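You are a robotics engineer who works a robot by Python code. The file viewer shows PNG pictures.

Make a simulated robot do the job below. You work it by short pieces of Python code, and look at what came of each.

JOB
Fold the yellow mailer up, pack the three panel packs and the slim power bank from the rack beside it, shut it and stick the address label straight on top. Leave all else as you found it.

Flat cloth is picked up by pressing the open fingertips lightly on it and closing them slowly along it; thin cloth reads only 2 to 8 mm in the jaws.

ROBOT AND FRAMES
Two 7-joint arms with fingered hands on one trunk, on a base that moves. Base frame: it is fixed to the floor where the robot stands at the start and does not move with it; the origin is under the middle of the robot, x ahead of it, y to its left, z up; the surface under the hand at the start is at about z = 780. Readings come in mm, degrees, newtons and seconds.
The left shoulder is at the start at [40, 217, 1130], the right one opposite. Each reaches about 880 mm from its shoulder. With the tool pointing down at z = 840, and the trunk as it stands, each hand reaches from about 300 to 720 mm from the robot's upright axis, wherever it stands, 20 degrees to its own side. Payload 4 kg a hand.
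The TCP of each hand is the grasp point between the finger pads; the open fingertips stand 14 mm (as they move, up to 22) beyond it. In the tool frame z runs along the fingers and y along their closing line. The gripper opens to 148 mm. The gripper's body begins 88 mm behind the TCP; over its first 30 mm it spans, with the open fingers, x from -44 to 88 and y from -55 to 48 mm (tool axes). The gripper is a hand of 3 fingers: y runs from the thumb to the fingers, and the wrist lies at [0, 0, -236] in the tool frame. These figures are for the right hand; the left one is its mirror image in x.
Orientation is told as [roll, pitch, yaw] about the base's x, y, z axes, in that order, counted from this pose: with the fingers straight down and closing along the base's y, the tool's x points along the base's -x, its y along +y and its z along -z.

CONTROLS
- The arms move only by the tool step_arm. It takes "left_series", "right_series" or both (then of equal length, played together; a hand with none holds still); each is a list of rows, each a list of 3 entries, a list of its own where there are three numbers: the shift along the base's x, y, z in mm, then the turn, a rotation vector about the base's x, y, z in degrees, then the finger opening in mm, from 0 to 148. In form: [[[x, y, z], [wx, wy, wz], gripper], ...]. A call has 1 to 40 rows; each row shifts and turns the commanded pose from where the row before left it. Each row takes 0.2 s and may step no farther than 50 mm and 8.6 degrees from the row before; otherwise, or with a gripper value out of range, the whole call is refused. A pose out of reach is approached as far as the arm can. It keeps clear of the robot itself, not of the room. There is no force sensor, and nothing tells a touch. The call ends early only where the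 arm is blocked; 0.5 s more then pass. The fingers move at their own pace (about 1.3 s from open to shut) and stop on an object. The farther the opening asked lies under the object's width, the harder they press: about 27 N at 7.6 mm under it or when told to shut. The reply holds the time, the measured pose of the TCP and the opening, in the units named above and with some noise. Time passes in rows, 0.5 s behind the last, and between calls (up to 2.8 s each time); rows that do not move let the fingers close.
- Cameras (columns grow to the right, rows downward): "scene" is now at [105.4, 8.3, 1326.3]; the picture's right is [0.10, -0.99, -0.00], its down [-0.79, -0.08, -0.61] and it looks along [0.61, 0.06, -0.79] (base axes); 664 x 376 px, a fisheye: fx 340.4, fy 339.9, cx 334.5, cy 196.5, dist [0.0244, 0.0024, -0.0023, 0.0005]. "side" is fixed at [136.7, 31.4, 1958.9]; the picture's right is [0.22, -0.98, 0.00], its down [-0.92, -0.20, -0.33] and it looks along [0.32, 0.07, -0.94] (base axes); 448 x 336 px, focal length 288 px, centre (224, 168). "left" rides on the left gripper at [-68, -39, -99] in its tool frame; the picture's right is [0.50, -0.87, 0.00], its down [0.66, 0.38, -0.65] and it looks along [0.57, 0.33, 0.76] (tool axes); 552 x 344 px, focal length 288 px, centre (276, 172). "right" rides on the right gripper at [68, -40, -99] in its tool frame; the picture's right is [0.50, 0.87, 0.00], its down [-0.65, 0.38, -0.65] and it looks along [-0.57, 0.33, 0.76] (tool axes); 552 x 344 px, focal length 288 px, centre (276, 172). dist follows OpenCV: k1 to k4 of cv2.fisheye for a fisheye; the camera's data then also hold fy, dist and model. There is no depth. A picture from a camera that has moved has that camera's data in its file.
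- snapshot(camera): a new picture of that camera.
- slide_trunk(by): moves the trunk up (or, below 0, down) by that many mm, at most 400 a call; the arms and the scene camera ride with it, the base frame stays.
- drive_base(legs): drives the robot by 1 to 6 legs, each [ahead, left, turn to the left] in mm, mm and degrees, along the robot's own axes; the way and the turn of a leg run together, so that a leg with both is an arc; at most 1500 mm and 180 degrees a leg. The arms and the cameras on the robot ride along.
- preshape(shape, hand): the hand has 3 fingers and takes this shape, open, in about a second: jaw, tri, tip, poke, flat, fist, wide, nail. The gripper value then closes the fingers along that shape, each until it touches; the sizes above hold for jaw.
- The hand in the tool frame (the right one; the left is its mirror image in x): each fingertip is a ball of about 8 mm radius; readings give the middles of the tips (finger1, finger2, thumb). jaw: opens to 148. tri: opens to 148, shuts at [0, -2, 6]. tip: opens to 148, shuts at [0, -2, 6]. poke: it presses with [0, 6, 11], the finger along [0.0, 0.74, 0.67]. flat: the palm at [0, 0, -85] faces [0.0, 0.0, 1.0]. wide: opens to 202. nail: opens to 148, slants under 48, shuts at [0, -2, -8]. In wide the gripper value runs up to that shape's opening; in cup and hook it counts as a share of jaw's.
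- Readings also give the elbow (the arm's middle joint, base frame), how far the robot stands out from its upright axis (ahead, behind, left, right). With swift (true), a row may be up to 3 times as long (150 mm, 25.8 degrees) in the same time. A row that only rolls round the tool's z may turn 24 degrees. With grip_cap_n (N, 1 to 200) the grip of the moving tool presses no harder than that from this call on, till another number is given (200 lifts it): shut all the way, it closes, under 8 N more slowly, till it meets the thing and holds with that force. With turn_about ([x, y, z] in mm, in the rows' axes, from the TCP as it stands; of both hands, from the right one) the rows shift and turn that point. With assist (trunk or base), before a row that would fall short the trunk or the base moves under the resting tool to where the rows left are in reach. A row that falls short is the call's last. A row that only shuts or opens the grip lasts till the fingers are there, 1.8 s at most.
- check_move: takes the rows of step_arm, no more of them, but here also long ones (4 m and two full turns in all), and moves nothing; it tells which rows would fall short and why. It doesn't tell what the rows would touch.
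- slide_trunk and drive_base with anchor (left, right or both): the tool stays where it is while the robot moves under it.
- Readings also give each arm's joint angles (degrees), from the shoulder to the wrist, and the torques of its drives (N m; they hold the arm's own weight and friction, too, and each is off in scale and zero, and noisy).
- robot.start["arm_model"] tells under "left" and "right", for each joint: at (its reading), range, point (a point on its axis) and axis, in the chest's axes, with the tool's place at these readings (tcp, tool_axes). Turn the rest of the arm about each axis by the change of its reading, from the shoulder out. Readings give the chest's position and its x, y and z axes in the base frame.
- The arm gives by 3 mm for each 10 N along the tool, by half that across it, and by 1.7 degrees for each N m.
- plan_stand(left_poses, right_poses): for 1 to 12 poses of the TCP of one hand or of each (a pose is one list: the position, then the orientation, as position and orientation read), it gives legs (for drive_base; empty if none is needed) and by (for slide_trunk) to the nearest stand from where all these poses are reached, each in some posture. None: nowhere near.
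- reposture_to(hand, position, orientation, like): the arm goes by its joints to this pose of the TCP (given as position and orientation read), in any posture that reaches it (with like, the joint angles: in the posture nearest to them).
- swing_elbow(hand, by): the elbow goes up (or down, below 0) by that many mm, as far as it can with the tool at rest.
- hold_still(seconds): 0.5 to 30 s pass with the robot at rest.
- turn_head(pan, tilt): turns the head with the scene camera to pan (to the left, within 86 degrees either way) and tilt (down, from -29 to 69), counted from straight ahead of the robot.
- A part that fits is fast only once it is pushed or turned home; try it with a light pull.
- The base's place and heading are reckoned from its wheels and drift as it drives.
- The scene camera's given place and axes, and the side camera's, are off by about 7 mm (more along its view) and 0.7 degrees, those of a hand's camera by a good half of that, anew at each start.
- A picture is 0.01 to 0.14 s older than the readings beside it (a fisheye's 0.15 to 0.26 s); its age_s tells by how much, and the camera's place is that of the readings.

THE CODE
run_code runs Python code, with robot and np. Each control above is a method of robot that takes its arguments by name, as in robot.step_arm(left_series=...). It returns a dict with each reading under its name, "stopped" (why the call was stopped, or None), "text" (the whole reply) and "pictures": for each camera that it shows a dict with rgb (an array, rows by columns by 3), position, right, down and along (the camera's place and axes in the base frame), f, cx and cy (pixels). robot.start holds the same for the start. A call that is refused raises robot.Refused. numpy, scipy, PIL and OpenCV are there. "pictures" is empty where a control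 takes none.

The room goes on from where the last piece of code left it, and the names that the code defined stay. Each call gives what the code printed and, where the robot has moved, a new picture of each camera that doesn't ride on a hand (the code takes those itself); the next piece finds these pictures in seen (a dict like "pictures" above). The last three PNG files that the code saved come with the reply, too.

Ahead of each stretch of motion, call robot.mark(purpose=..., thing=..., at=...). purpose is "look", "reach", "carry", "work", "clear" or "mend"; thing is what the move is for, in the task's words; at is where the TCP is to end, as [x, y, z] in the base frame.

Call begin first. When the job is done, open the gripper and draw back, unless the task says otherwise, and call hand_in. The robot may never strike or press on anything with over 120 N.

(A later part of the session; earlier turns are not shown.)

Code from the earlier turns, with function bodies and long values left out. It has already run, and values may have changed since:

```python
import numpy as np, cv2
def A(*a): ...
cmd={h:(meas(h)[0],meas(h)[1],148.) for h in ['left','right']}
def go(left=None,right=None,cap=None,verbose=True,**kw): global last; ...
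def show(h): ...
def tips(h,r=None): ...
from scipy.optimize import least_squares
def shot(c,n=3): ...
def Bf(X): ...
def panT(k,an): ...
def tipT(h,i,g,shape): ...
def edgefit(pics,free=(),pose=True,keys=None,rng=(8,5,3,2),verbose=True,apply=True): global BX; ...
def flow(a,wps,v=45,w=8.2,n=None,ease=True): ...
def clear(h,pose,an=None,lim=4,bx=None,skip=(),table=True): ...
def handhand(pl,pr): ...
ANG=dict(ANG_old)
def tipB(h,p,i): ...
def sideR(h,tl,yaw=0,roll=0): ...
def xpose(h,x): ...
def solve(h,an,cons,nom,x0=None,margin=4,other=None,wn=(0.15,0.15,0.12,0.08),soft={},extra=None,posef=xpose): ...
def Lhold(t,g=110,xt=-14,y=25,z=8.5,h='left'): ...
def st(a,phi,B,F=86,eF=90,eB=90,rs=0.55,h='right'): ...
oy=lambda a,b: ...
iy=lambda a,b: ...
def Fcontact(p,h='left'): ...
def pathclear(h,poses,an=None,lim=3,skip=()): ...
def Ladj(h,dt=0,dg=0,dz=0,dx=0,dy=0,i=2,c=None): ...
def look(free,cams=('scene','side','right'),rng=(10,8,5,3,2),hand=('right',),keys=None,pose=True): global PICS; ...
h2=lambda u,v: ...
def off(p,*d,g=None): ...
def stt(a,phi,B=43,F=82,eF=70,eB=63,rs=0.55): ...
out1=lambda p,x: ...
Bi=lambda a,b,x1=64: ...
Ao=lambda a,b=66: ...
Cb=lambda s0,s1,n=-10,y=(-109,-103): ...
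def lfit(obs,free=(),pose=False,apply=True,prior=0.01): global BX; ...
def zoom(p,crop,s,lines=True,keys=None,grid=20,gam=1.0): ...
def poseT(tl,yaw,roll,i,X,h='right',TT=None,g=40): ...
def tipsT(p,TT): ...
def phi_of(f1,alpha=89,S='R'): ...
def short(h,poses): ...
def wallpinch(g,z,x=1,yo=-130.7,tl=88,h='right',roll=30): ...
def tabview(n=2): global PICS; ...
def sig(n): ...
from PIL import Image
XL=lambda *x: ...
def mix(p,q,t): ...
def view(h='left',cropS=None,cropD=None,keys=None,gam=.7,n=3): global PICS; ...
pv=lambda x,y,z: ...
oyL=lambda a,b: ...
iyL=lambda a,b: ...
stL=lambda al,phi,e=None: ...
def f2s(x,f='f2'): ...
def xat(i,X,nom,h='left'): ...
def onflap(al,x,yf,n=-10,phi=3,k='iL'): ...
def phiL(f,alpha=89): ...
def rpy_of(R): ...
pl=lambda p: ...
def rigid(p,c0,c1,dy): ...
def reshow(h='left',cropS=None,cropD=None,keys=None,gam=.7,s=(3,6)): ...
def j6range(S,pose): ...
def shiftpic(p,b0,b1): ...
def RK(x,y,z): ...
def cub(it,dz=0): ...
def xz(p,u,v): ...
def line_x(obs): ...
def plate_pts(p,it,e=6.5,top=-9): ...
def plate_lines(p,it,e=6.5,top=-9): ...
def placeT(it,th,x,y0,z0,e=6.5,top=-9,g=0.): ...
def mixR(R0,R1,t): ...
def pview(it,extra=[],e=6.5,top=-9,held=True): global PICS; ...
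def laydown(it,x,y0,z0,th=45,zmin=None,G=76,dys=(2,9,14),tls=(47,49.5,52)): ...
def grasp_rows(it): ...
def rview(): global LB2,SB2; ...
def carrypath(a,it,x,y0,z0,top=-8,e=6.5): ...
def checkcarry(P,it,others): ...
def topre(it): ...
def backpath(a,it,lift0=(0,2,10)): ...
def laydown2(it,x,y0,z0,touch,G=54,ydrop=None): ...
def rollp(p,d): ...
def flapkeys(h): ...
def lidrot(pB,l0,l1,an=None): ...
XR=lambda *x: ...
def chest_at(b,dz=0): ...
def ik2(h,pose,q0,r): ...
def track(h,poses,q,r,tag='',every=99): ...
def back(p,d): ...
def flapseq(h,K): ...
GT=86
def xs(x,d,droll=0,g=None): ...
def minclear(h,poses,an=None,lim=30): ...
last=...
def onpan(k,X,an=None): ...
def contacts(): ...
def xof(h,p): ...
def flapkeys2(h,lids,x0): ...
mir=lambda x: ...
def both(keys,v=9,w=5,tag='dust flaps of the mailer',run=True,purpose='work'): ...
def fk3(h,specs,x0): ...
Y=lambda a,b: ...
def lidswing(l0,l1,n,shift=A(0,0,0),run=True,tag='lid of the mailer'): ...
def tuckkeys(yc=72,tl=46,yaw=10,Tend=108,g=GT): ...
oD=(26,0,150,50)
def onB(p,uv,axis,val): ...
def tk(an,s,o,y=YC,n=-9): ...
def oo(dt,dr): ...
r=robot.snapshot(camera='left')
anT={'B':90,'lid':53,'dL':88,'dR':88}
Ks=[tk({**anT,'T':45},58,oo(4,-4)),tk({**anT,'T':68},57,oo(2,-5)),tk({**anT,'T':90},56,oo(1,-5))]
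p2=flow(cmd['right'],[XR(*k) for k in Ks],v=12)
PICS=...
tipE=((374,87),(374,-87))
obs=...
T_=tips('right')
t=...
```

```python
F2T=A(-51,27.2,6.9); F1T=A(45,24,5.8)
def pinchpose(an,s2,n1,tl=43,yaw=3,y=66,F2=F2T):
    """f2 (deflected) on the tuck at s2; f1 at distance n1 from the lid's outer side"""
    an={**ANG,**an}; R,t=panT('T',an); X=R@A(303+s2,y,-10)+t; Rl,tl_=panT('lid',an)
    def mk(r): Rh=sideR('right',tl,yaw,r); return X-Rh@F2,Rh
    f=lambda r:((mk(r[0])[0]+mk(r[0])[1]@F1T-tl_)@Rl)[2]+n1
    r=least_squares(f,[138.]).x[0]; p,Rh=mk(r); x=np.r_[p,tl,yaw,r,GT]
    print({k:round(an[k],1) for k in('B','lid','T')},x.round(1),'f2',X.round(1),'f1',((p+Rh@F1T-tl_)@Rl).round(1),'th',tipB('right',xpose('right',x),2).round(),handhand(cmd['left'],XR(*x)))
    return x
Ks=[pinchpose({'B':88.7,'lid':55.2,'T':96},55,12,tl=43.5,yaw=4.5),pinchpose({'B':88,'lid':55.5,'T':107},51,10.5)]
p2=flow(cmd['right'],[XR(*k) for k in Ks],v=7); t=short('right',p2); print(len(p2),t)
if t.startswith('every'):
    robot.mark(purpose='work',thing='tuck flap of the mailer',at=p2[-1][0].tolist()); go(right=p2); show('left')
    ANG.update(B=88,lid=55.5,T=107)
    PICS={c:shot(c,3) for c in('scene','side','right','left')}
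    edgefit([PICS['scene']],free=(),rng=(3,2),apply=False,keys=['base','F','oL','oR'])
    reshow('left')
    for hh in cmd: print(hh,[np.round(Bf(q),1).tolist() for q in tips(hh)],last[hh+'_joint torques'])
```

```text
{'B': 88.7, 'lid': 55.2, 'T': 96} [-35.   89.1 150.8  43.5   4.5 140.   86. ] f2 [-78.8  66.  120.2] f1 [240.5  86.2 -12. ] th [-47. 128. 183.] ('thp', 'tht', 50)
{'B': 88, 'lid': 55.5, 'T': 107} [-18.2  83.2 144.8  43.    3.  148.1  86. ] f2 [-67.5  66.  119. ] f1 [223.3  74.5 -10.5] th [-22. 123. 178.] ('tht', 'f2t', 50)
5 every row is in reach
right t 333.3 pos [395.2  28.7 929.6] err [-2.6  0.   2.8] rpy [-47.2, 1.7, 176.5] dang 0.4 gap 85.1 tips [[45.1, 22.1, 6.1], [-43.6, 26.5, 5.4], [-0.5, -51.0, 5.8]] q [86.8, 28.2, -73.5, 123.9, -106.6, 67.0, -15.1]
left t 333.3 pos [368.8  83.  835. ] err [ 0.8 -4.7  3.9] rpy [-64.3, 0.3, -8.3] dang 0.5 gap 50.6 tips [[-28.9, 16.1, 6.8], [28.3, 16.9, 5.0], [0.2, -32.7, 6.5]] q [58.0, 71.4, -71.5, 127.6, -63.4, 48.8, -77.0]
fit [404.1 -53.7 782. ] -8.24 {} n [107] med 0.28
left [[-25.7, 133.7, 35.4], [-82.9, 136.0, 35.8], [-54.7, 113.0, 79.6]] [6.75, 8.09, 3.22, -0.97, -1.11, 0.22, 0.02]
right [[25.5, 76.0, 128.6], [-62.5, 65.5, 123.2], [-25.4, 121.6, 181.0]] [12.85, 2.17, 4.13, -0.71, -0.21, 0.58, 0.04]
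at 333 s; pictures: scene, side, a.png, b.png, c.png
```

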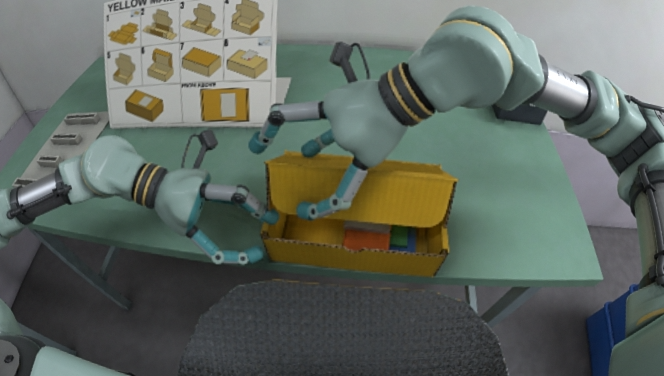

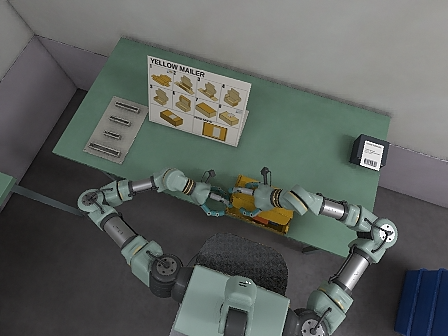

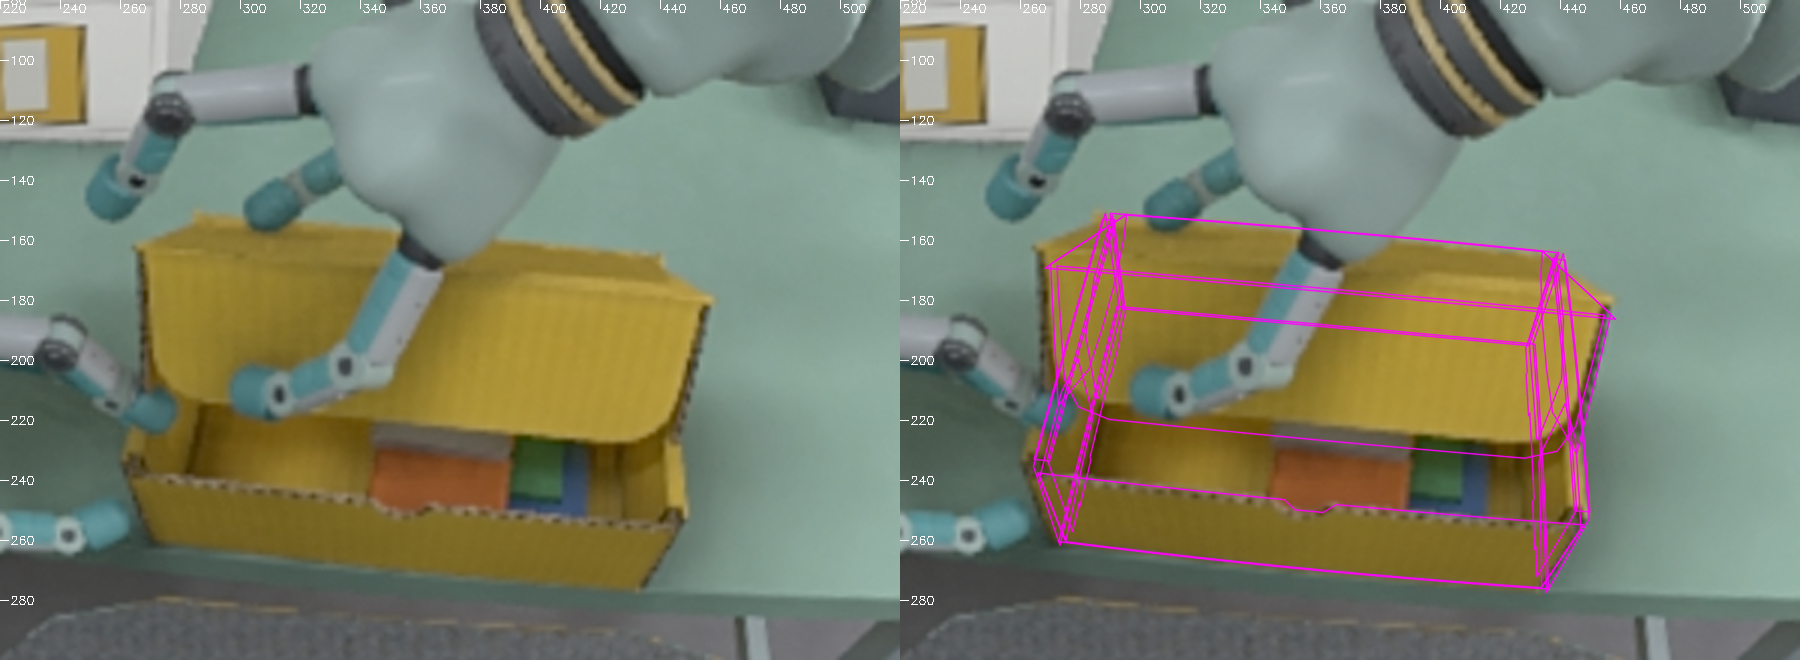

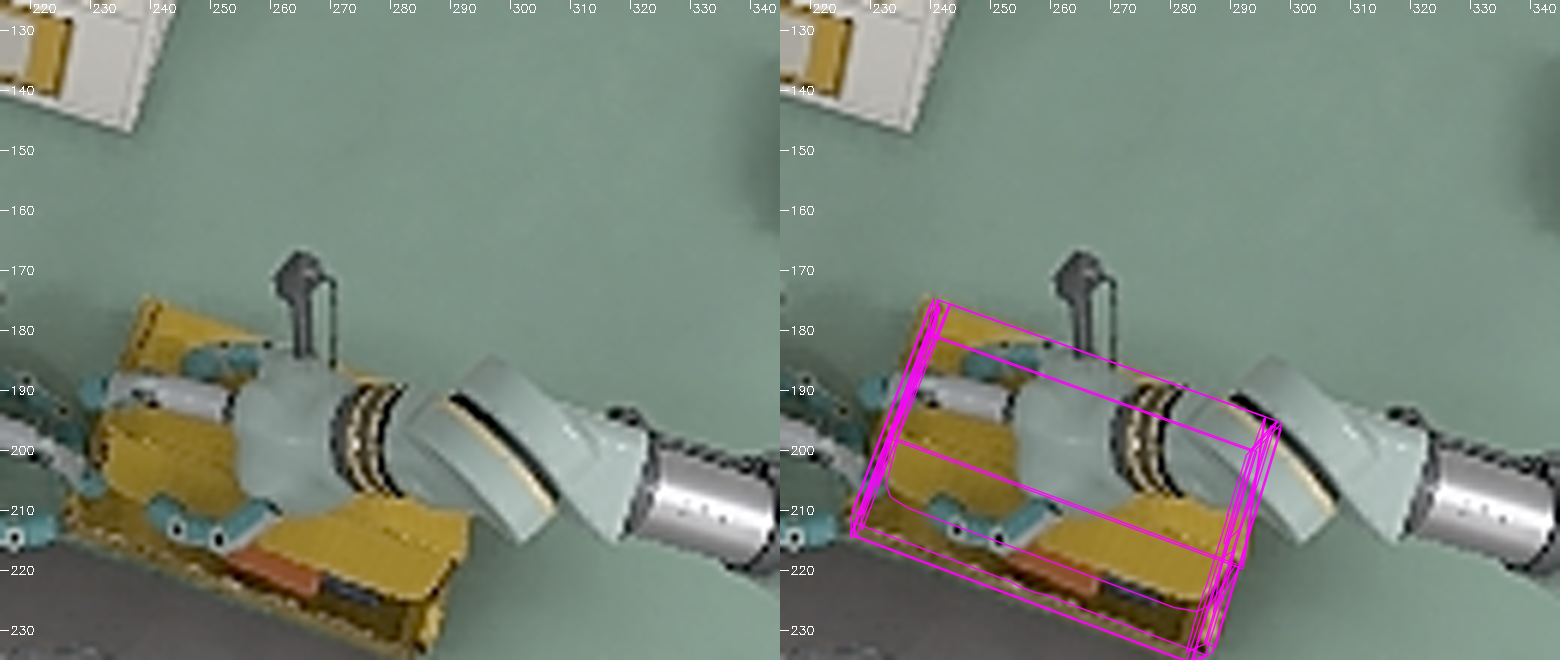

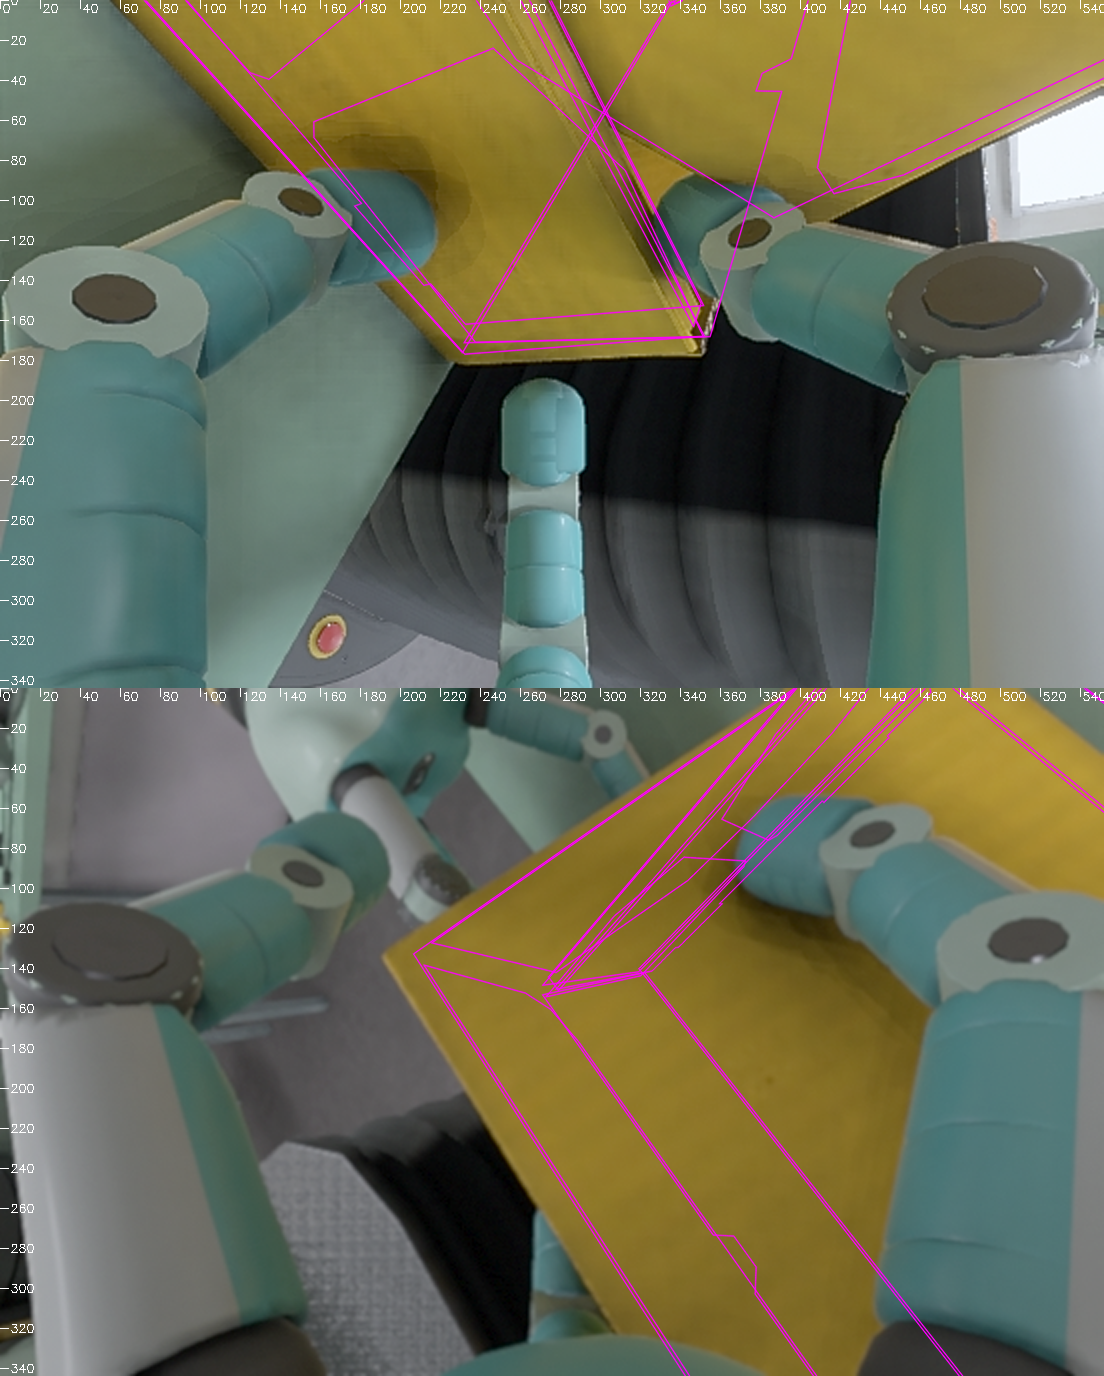

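```python
BX={'o':A(404.2,-54.8,782),'yaw':-8.15}
obs=[(PICS['scene'],'lid',(303,109.5),(265,162)),(PICS['scene'],'lid',(303,-109.5),(457.5,179.5)),(PICS['scene'],'T',tipE,(345,220)),(PICS['scene'],'T',tipE,(420,227)),(PICS['scene'],'B',((152,118),(152,-118)),(410,162.3)),
 (PICS['right'],'lid',(303,109.5),(191,134)),(PICS['right'],'lid',((303,109),(303,-109)),(325,340)),(PICS['left'],'dL',((274,176),(298,109.5)),(450,94)),(PICS['left'],'dL',((274,176),(298,109.5)),(545,46))]
lfit(obs,free=('B','lid','T'),prior=0.1)
T_=tips('right'); print('f2 on T',onpan('T',T_[1]),'f1 on lid',onpan('lid',T_[0]))
for k,q in (('B',(152,0)),('lid',(303,0)),('T',(374,0))):
    R,t=panT(k,ANG); print(k,(R@A(*q,-0.8)+t).round(1))
print(xof('right',cmd['right']).round(1),[np.round(Bf(q),1).tolist() for q in tips('left')])
reshow('left')
```

```text
lfit [404.2 -54.8 782. ] -8.15 {'B': 90.7, 'lid': 49.0, 'T': 111.6} res [ 1.6  0.1  1.5  0.  -0.1  0.  -0.3  1.3 -7.9  1.3 -0.7 -1.1]
f2 on T [356.5  63.9  -7.3] f1 on lid [225.7  74.6  -9.6]
B [76.1  0.  74.2]
lid [-39.1   0.  171.8]
T [-61.8   0.  104.6]
[-18.1  81.7 144.8  43.    3.2 148.1  86. ] [[-25.8, 132.2, 35.4], [-83.0, 134.3, 35.8], [-54.7, 111.4, 79.6]]
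at 333 s; pictures: a.png, b.png, c.png
```

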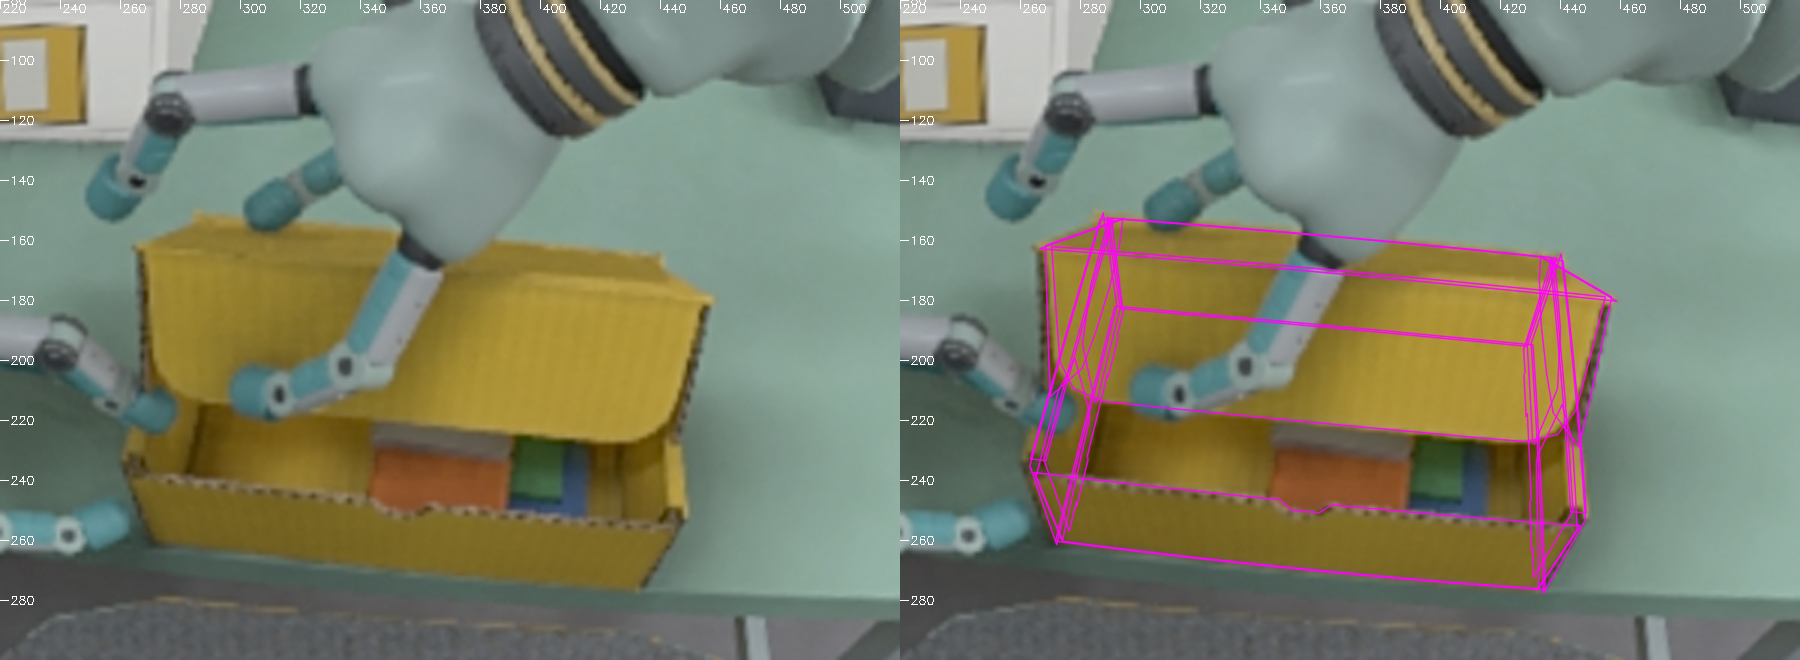

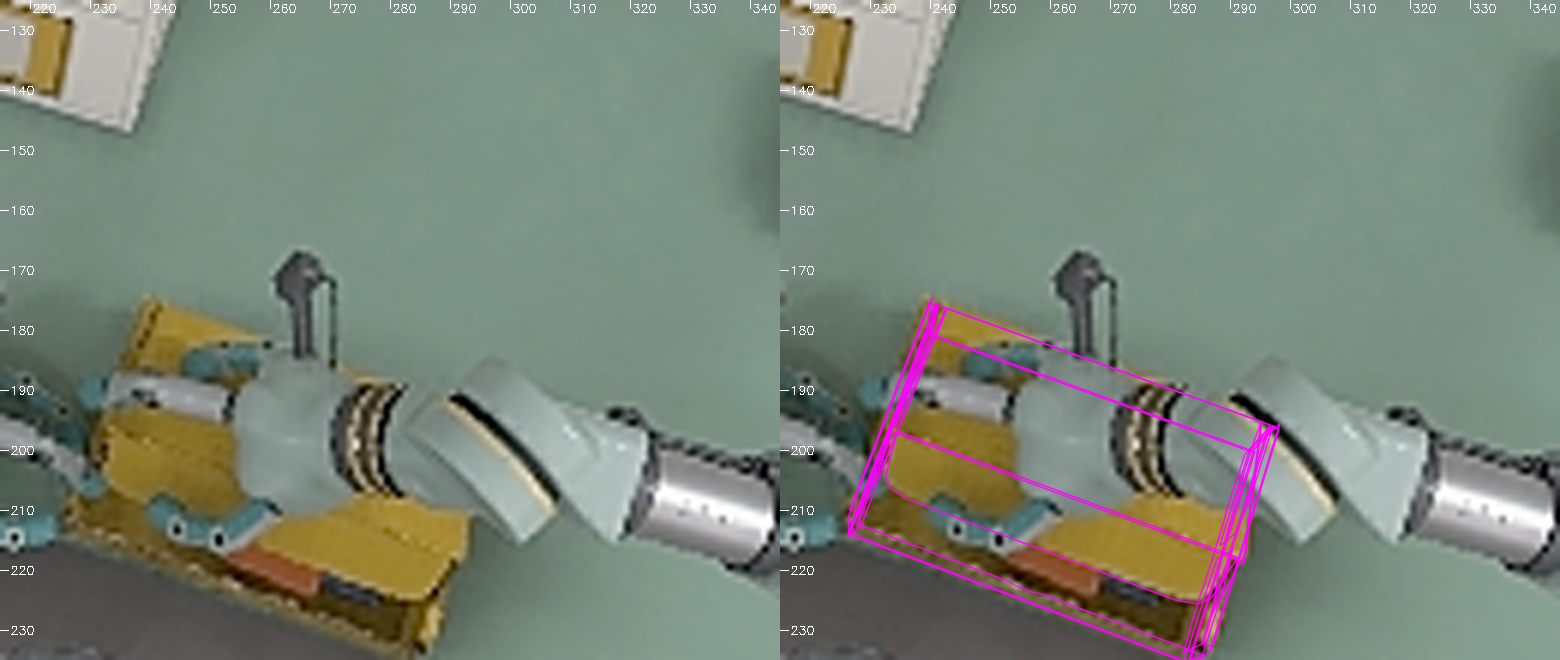

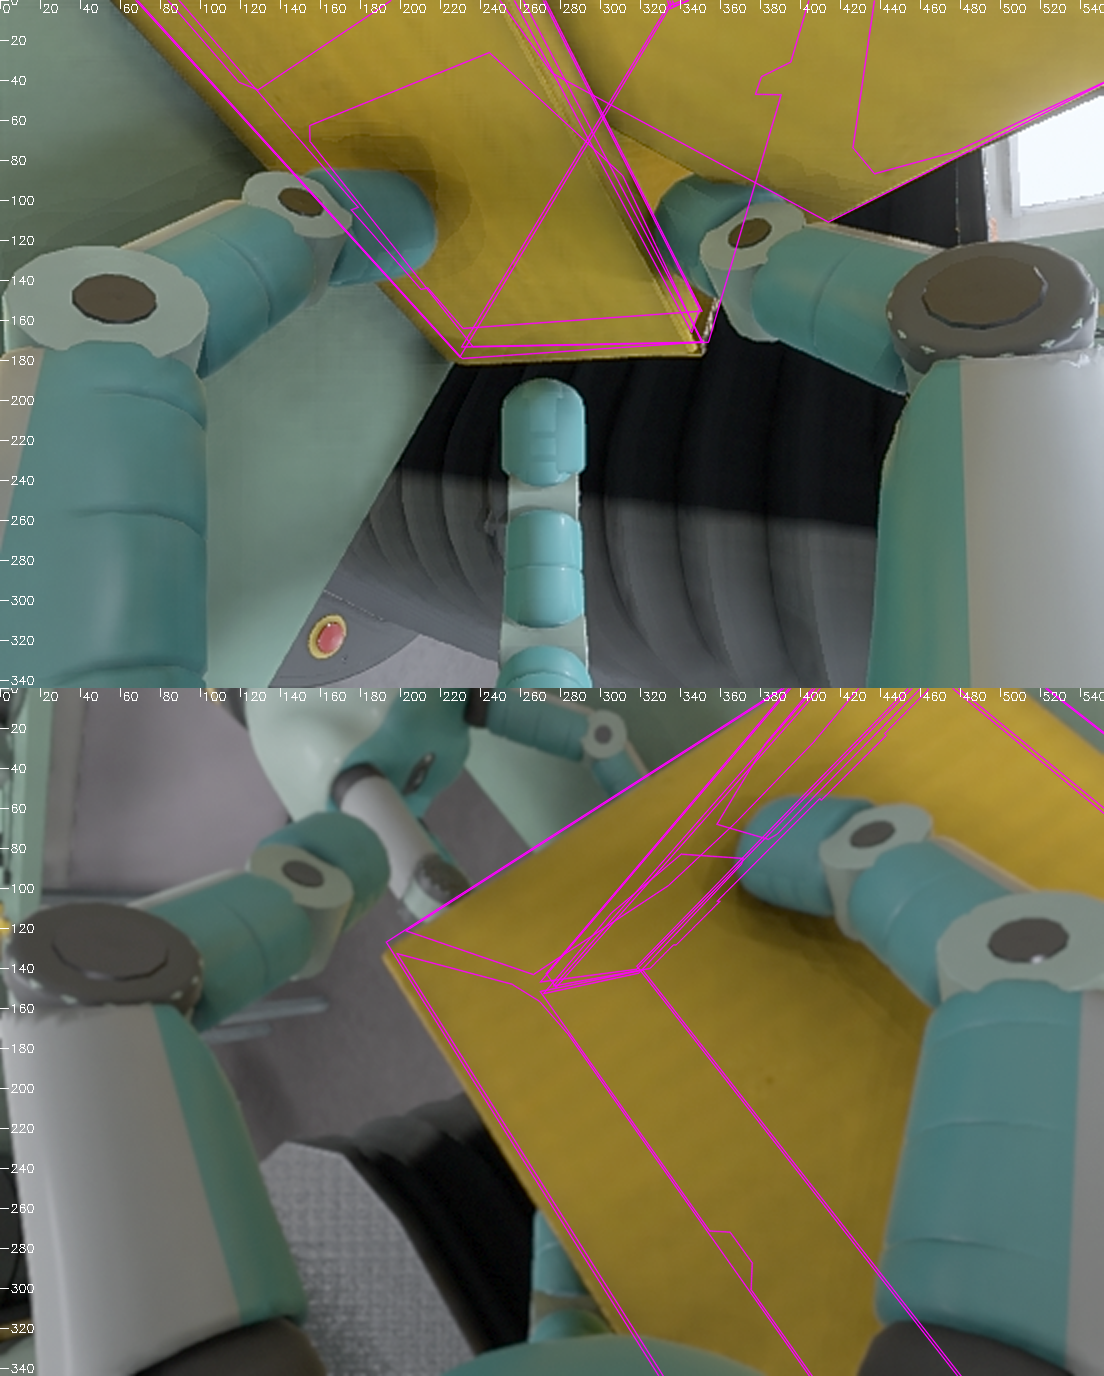

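```python
F2N=A(-43.8,26,5.6); F1N=A(45,23,6)
BH=90.7
def pp(beta,f2,n1=9.6,y=64,tl=43,yaw=3,verbose=True):
    an={**ANG,'B':BH,'lid':180-BH-beta}; X=A(f2[0],y,f2[1]); Rl,tl_=panT('lid',an)
    def mk(r): Rh=sideR('right',tl,yaw,r); return X-Rh@F2N,Rh
    f=lambda r:((mk(r[0])[0]+mk(r[0])[1]@F1N-tl_)@Rl)[2]+n1
    r=least_squares(f,[140.]).x[0]; p,Rh=mk(r); x=np.r_[p,tl,yaw,r,GT]
    if verbose: print(beta,x.round(1),'f1',((p+Rh@F1N-tl_)@Rl).round(1),clear('right',XR(*x),{**an,'T':107},lim=6,skip=('T',)))
    return x
T_=[Bf(q) for q in tips('right')]; xa=pp(40.3,(T_[1][0],T_[1][2])); xc=xof('right',cmd['right']); dx=xc-xa; print(dx.round(1))
Ks=[pp(33,(-69,109),8)+dx,pp(27,(-74,97),7.5)+dx,pp(21,(-77.5,87.5),7.5)+dx]
pr_=flow(cmd['right'],[XR(*k) for k in Ks],v=6.5,w=3)
bl=Bf(cmd['left'][0]+cmd['left'][1]@tipT('left',2,50,'jaw')); print(bl)
pl_=[XL(*xat(2,bl+A(*d),oD,'left')) for d in ((-2,2,4),(-5,7,9),(-8,18,14))]
xw=xat(2,A(-50,200,130),(32,0,150,50),'left')
pl_+=flow(pl_[-1],[XL(*xw)],v=22)
pr_=[cmd['right']]*3+pr_
t=[short('left',pl_),short('right',pr_)]; print(len(pl_),len(pr_),t,min(handhand(a,b)[2] for a,b in zip(pl_,pr_)))
```

```text
40.3 [-20.8  81.3 147.6  43.    3.  147.1  86. ] f1 [225.4  74.   -9.6] {'f1t-lid': -3}
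[ 2.7  0.4 -2.8  0.   0.2  1.   0. ]
33 [-30.7  84.  136.5  43.    3.  141.3  86. ] f1 [226.4  80.1  -8. ] {'f1t-lid': -4, 'f2p-lid': 3}
27 [-39.4  86.5 127.3  43.    3.  135.3  86. ] f1 [229.5  86.1  -7.5] {'f1t-lid': -5, 'f2p-lid': 2}
21 [-44.5  87.4 119.   43.    3.  132.8  86. ] f1 [230.4  88.6  -7.5] {'f2t-F': 4, 'f1t-lid': -5, 'f2p-lid': 0}
[-55.99526068 115.68231656  76.5       ]
7 9 ['every row is in reach', 'every row is in reach'] 49
at 333 s; pictures: scene, side
```

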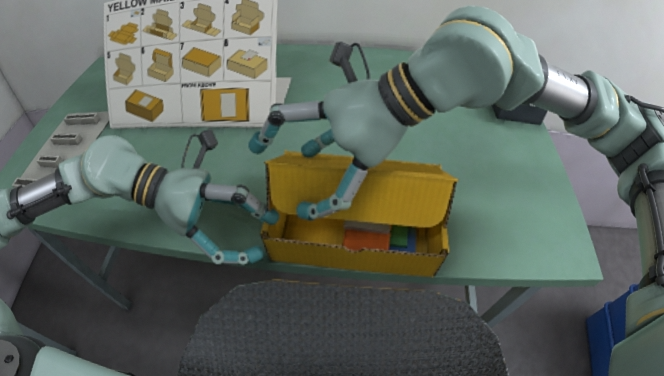

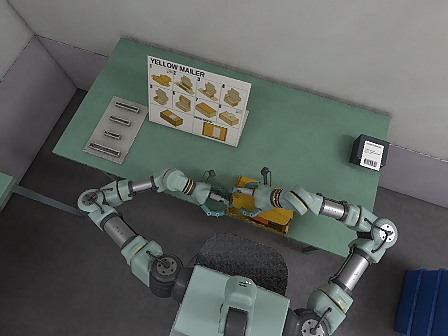

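```python
Ks=[pp(33,(-69,109),8,tl=44,yaw=1)+dx,pp(27,(-74,97),7.5,tl=45,yaw=-1.5)+dx,pp(21,(-77.5,87.5),7.5,tl=46,yaw=-4)+dx]
pr_=flow(cmd['right'],[XR(*k) for k in Ks],v=6.5,w=3)
pr_=[cmd['right']]*3+pr_
qR=track('right',pr_,last['right_joint angles'],last)
t=[short('left',pl_),short('right',pr_)]; print(len(pl_),len(pr_),t)
if all(x.startswith('every') for x in t):
    robot.mark(purpose='work',thing='lid of the mailer (tuck into the front wall)',at=pr_[-1][0].tolist()); go(left=pl_,right=pr_)
    ANG.update(B=BH,lid=180-BH-21,T=106)
    PICS={c:shot(c,3) for c in('scene','side','right','left')}
    edgefit([PICS['scene']],free=(),rng=(4,3,2),apply=False,keys=['base','F','oL','oR'])
    reshow('left')
    for hh in cmd: print(hh,[np.round(Bf(q),1).tolist() for q in tips(hh)],last[hh+'_joint torques'])
```

```text
33 [-29.9  83.1 136.1  44.    1.  141.4  86. ] f1 [225.8  77.1  -8. ] {'f1t-lid': -4, 'f2p-lid': 6}
27 [-37.6  84.7 126.5  45.   -1.5 135.4  86. ] f1 [227.7  79.9  -7.5] {'f1t-lid': -5}
21 [-41.9  84.9 117.9  46.   -4.  132.6  86. ] f1 [227.9  79.5  -7.5] {'f2t-F': 4, 'f1t-lid': -5}
  right  8 [87, 26, -79, 130, -120, 68, -12] err 0 step 3 elb [350, -401, 1021]
7 9 ['every row is in reach', 'every row is in reach']
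left t 335.7 pos [388.1 171.2 888.2] err [ 1.8 -1.8  1.3] rpy [-58.5, 0.6, -8.2] dang 0.8 gap 50.1 tips [[-28.9, 16.1, 6.8], [28.3, 16.9, 5.0], [0.2, -32.7, 6.5]] q [64.5, 80.7, -65.1, 120.8, -61.6, 70.9, -85.9]
right t 335.7 pos [376.5  33.9 900.7] err [-0.9 -1.4  3.7] rpy [-43.1, 12.4, 179.4] dang 1.2 gap 87.9 tips [[46.8, 28.8, 6.2], [-44.5, 24.9, 6.5], [-0.5, -51.0, 5.8]] q [88.1, 26.6, -78.9, 132.2, -122.1, 68.2, -9.4]
fit [404.2 -53.8 782. ] -8.37 {} n [135] med 0.41
left [[-19.3, 224.0, 88.6], [-76.4, 226.0, 89.5], [-47.9, 198.8, 130.7]] [7.38, 6.01, 6.48, 0.42, 0.61, -0.05, -0.02]
right [[12.7, 73.9, 105.1], [-76.6, 65.2, 87.9], [-52.4, 123.8, 148.5]] [10.42, -1.54, 3.29, 0.43, 0.47, 0.14, 0.04]
at 336 s; pictures: scene, side, a.png, b.png, c.png
```

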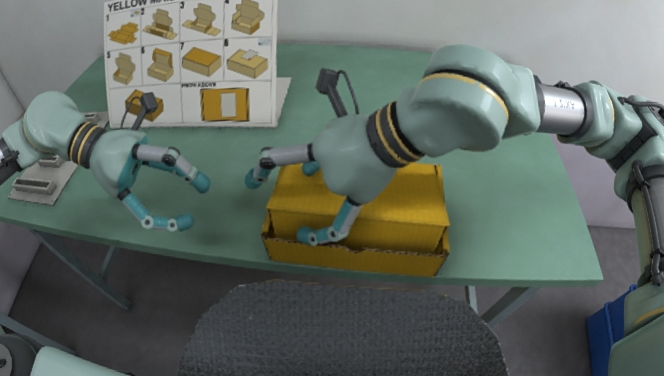

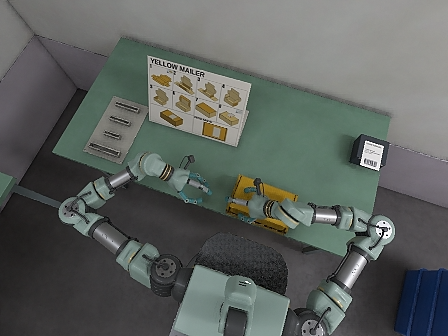

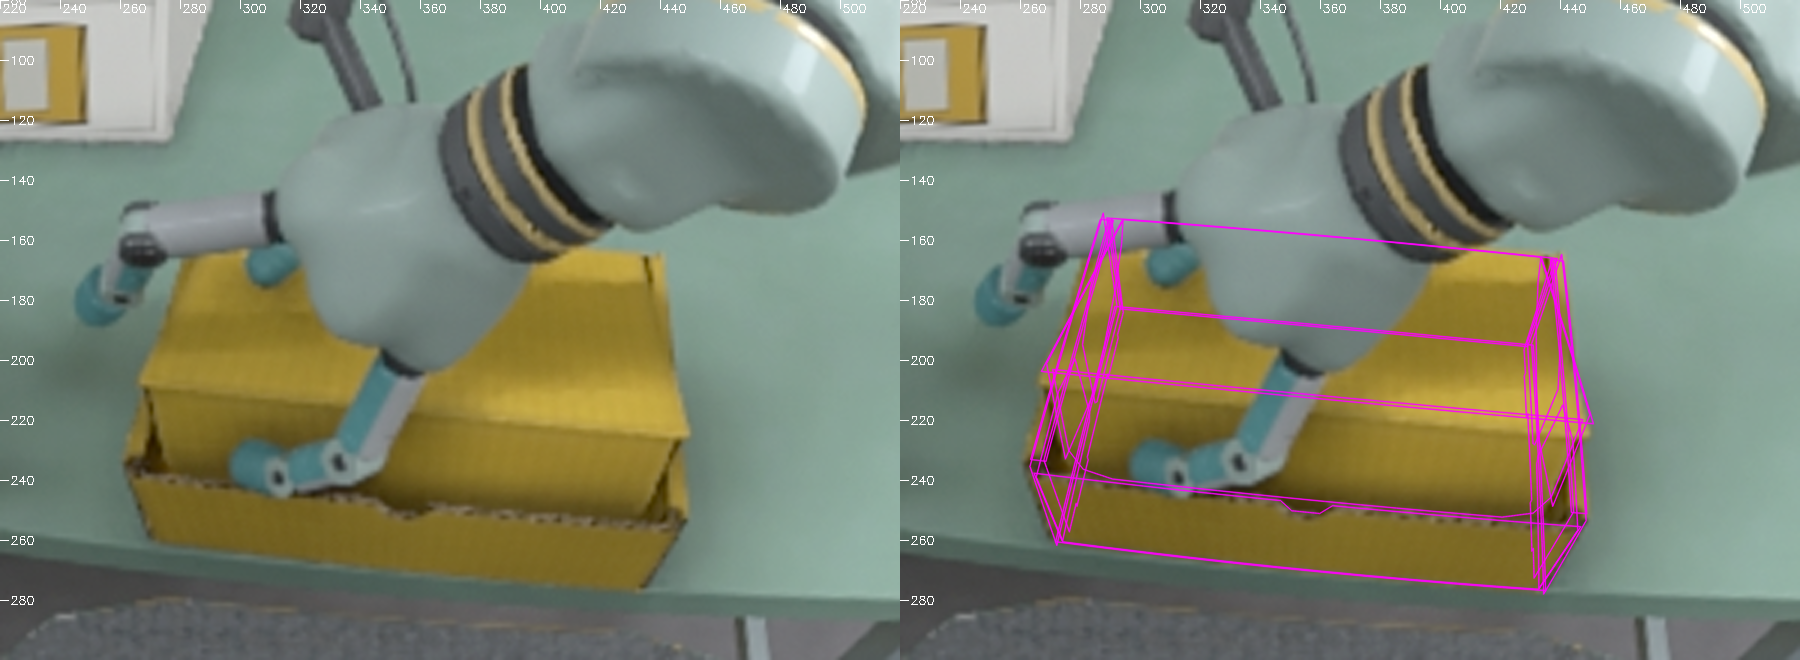

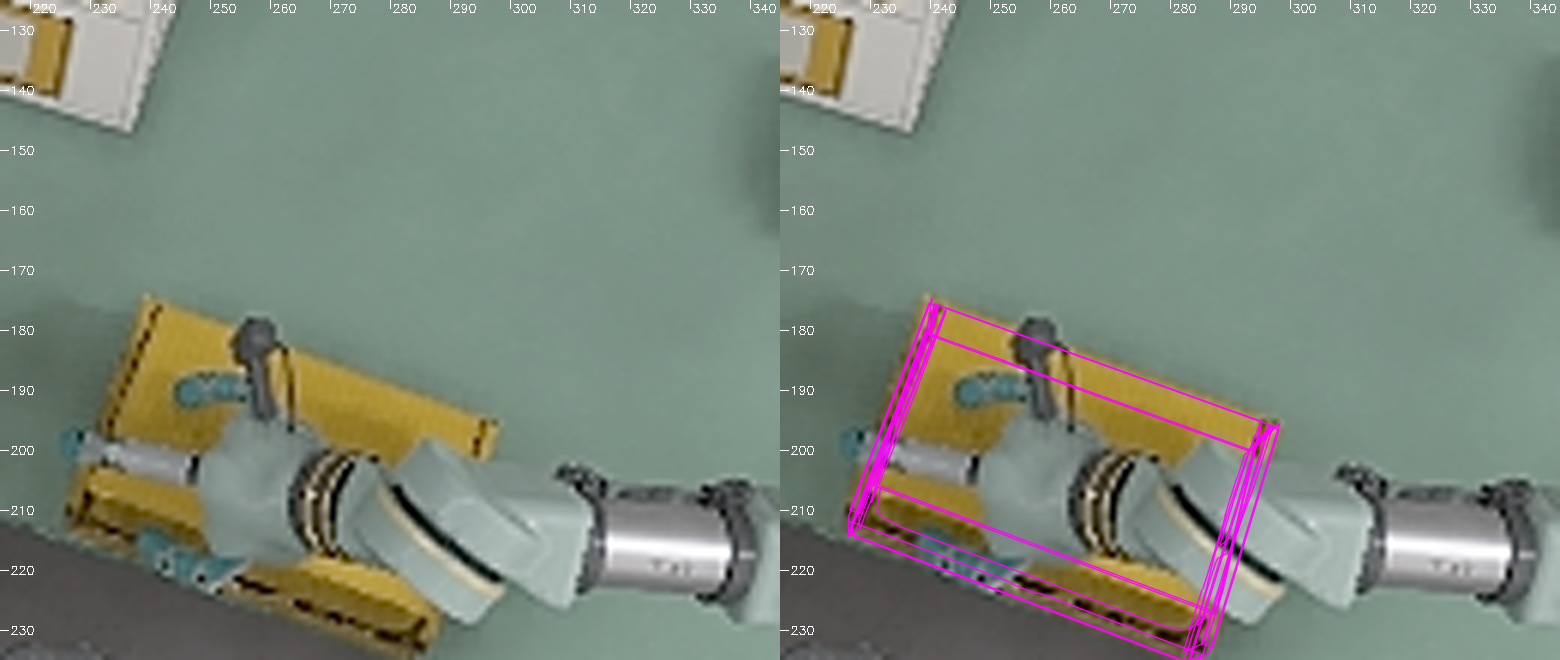

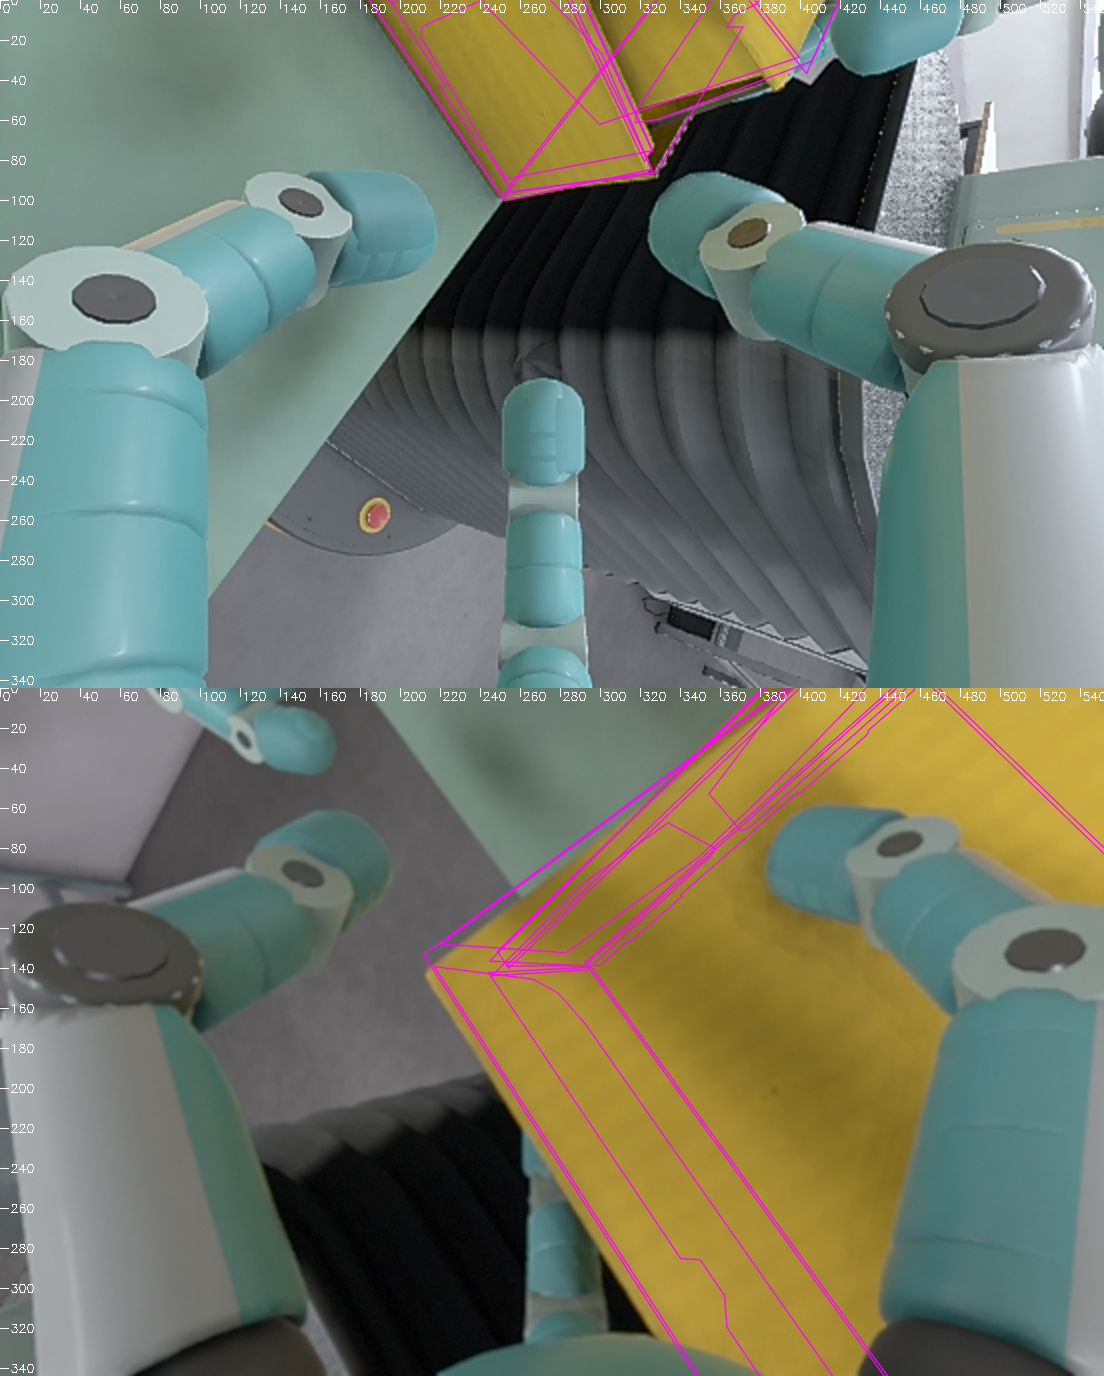

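```python
dx2=A(1.5,0.5,-3,0,0,0,0)
Ks=[pp(17,(-85,90),8,tl=46,yaw=-4)+dx2,pp(11,(-87,90),7.5,tl=46,yaw=-3)+dx2,pp(5,(-87,90),7,tl=46,yaw=-1)+dx2,pp(0.5,(-83,92),7,tl=46,yaw=1)+dx2,pp(0.5,(-66,90),8.5,tl=46,yaw=2)+dx2,pp(0,(-62,79.5),9,tl=46,yaw=2)+dx2]
pr_=flow(cmd['right'],[XR(*k) for k in Ks],v=6,w=3)
qR=track('right',pr_,last['right_joint angles'],last,every=3)
t=short('right',pr_); print(len(pr_),t)
if t.startswith('every'):
    robot.mark(purpose='work',thing='lid of the mailer (press shut)',at=pr_[-1][0].tolist()); go(right=pr_)
    ANG.update(B=BH,lid=180-BH,T=89)
    PICS={c:shot(c,3) for c in('scene','side','right','left')}
    edgefit([PICS['scene']],free=(),rng=(4,3,2),apply=False,keys=['base','F','oL','oR'])
    KS=['base','F','lid','oL','oR','B']; reshow('left')
    for hh in cmd: print(hh,[np.round(Bf(q),1).tolist() for q in tips(hh)],last[hh+'_joint torques'])
```

```text
17 [-46.1  82.2 117.9  46.   -4.  138.3  86. ] f1 [231.5  73.3  -8. ] {'f1t-lid': -4}
11 [-44.   78.4 113.9  46.   -3.  146.6  86. ] f1 [229.1  65.6  -7.5] {'f1t-lid': -5}
5 [-41.1  75.5 109.6  46.   -1.  154.5  86. ] f1 [227.2  59.8  -7. ] {'f1t-lid': -6, 'f2t-lid': 4}
0.5 [-34.9  72.7 107.4  46.    1.  161.9  86. ] f1 [223.5  54.7  -7. ] {'f1t-lid': -5, 'f1m-lid': 6}
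0.5 [-19.1  75.4 107.2  46.    2.  158.8  86. ] f1 [205.7  59.8  -8.5] {'f1t-lid': -4, 'f2t-lid': 5}
0 [-19.2  80.9 102.1  46.    2.  149.   86. ] f1 [201.5  70.7  -9. ] {'f1t-lid': -4, 'f2t-lid': -5}
  right  2 [86, 27, -78, 131, -121, 69, -4] err 0 step 3 elb [348, -403, 1014]
  right  5 [84, 28, -76, 130, -119, 70, 1] err 0 step 3 elb [345, -408, 1002]
  right  8 [82, 28, -75, 127, -115, 70, 2] err 0 step 3 elb [342, -411, 993]
  right  11 [82, 28, -76, 124, -112, 69, -6] err 0 step 3 elb [343, -410, 995]
  right  14 [83, 28, -77, 123, -113, 67, -14] err 0 step 3 elb [345, -406, 997]
15 every row is in reach
right t 339.3 pos [396.7  26.  887.4] err [-1.5 -2.3  6.3] rpy [-43.7, 1.5, 174.3] dang 0.9 gap 86.5 tips [[47.5, 24.7, 6.0], [-43.9, 25.2, 5.8], [-0.5, -51.0, 5.8]] q [83.8, 27.5, -76.9, 125.3, -114.1, 68.4, -11.6]
fit [404.2 -53.8 782. ] -8.34 {} n [137] med 0.46
left [[-19.6, 223.8, 88.5], [-76.8, 225.8, 89.4], [-48.3, 198.6, 130.6]] [7.78, 5.36, 6.66, 0.61, 0.56, -0.02, 0.04]
right [[29.7, 67.3, 85.2], [-61.6, 62.9, 82.7], [-21.9, 119.7, 136.4]] [10.26, -0.4, 1.44, -0.73, -0.46, 0.52, 0.02]
at 339 s; pictures: scene, side, a.png, b.png, c.png
```

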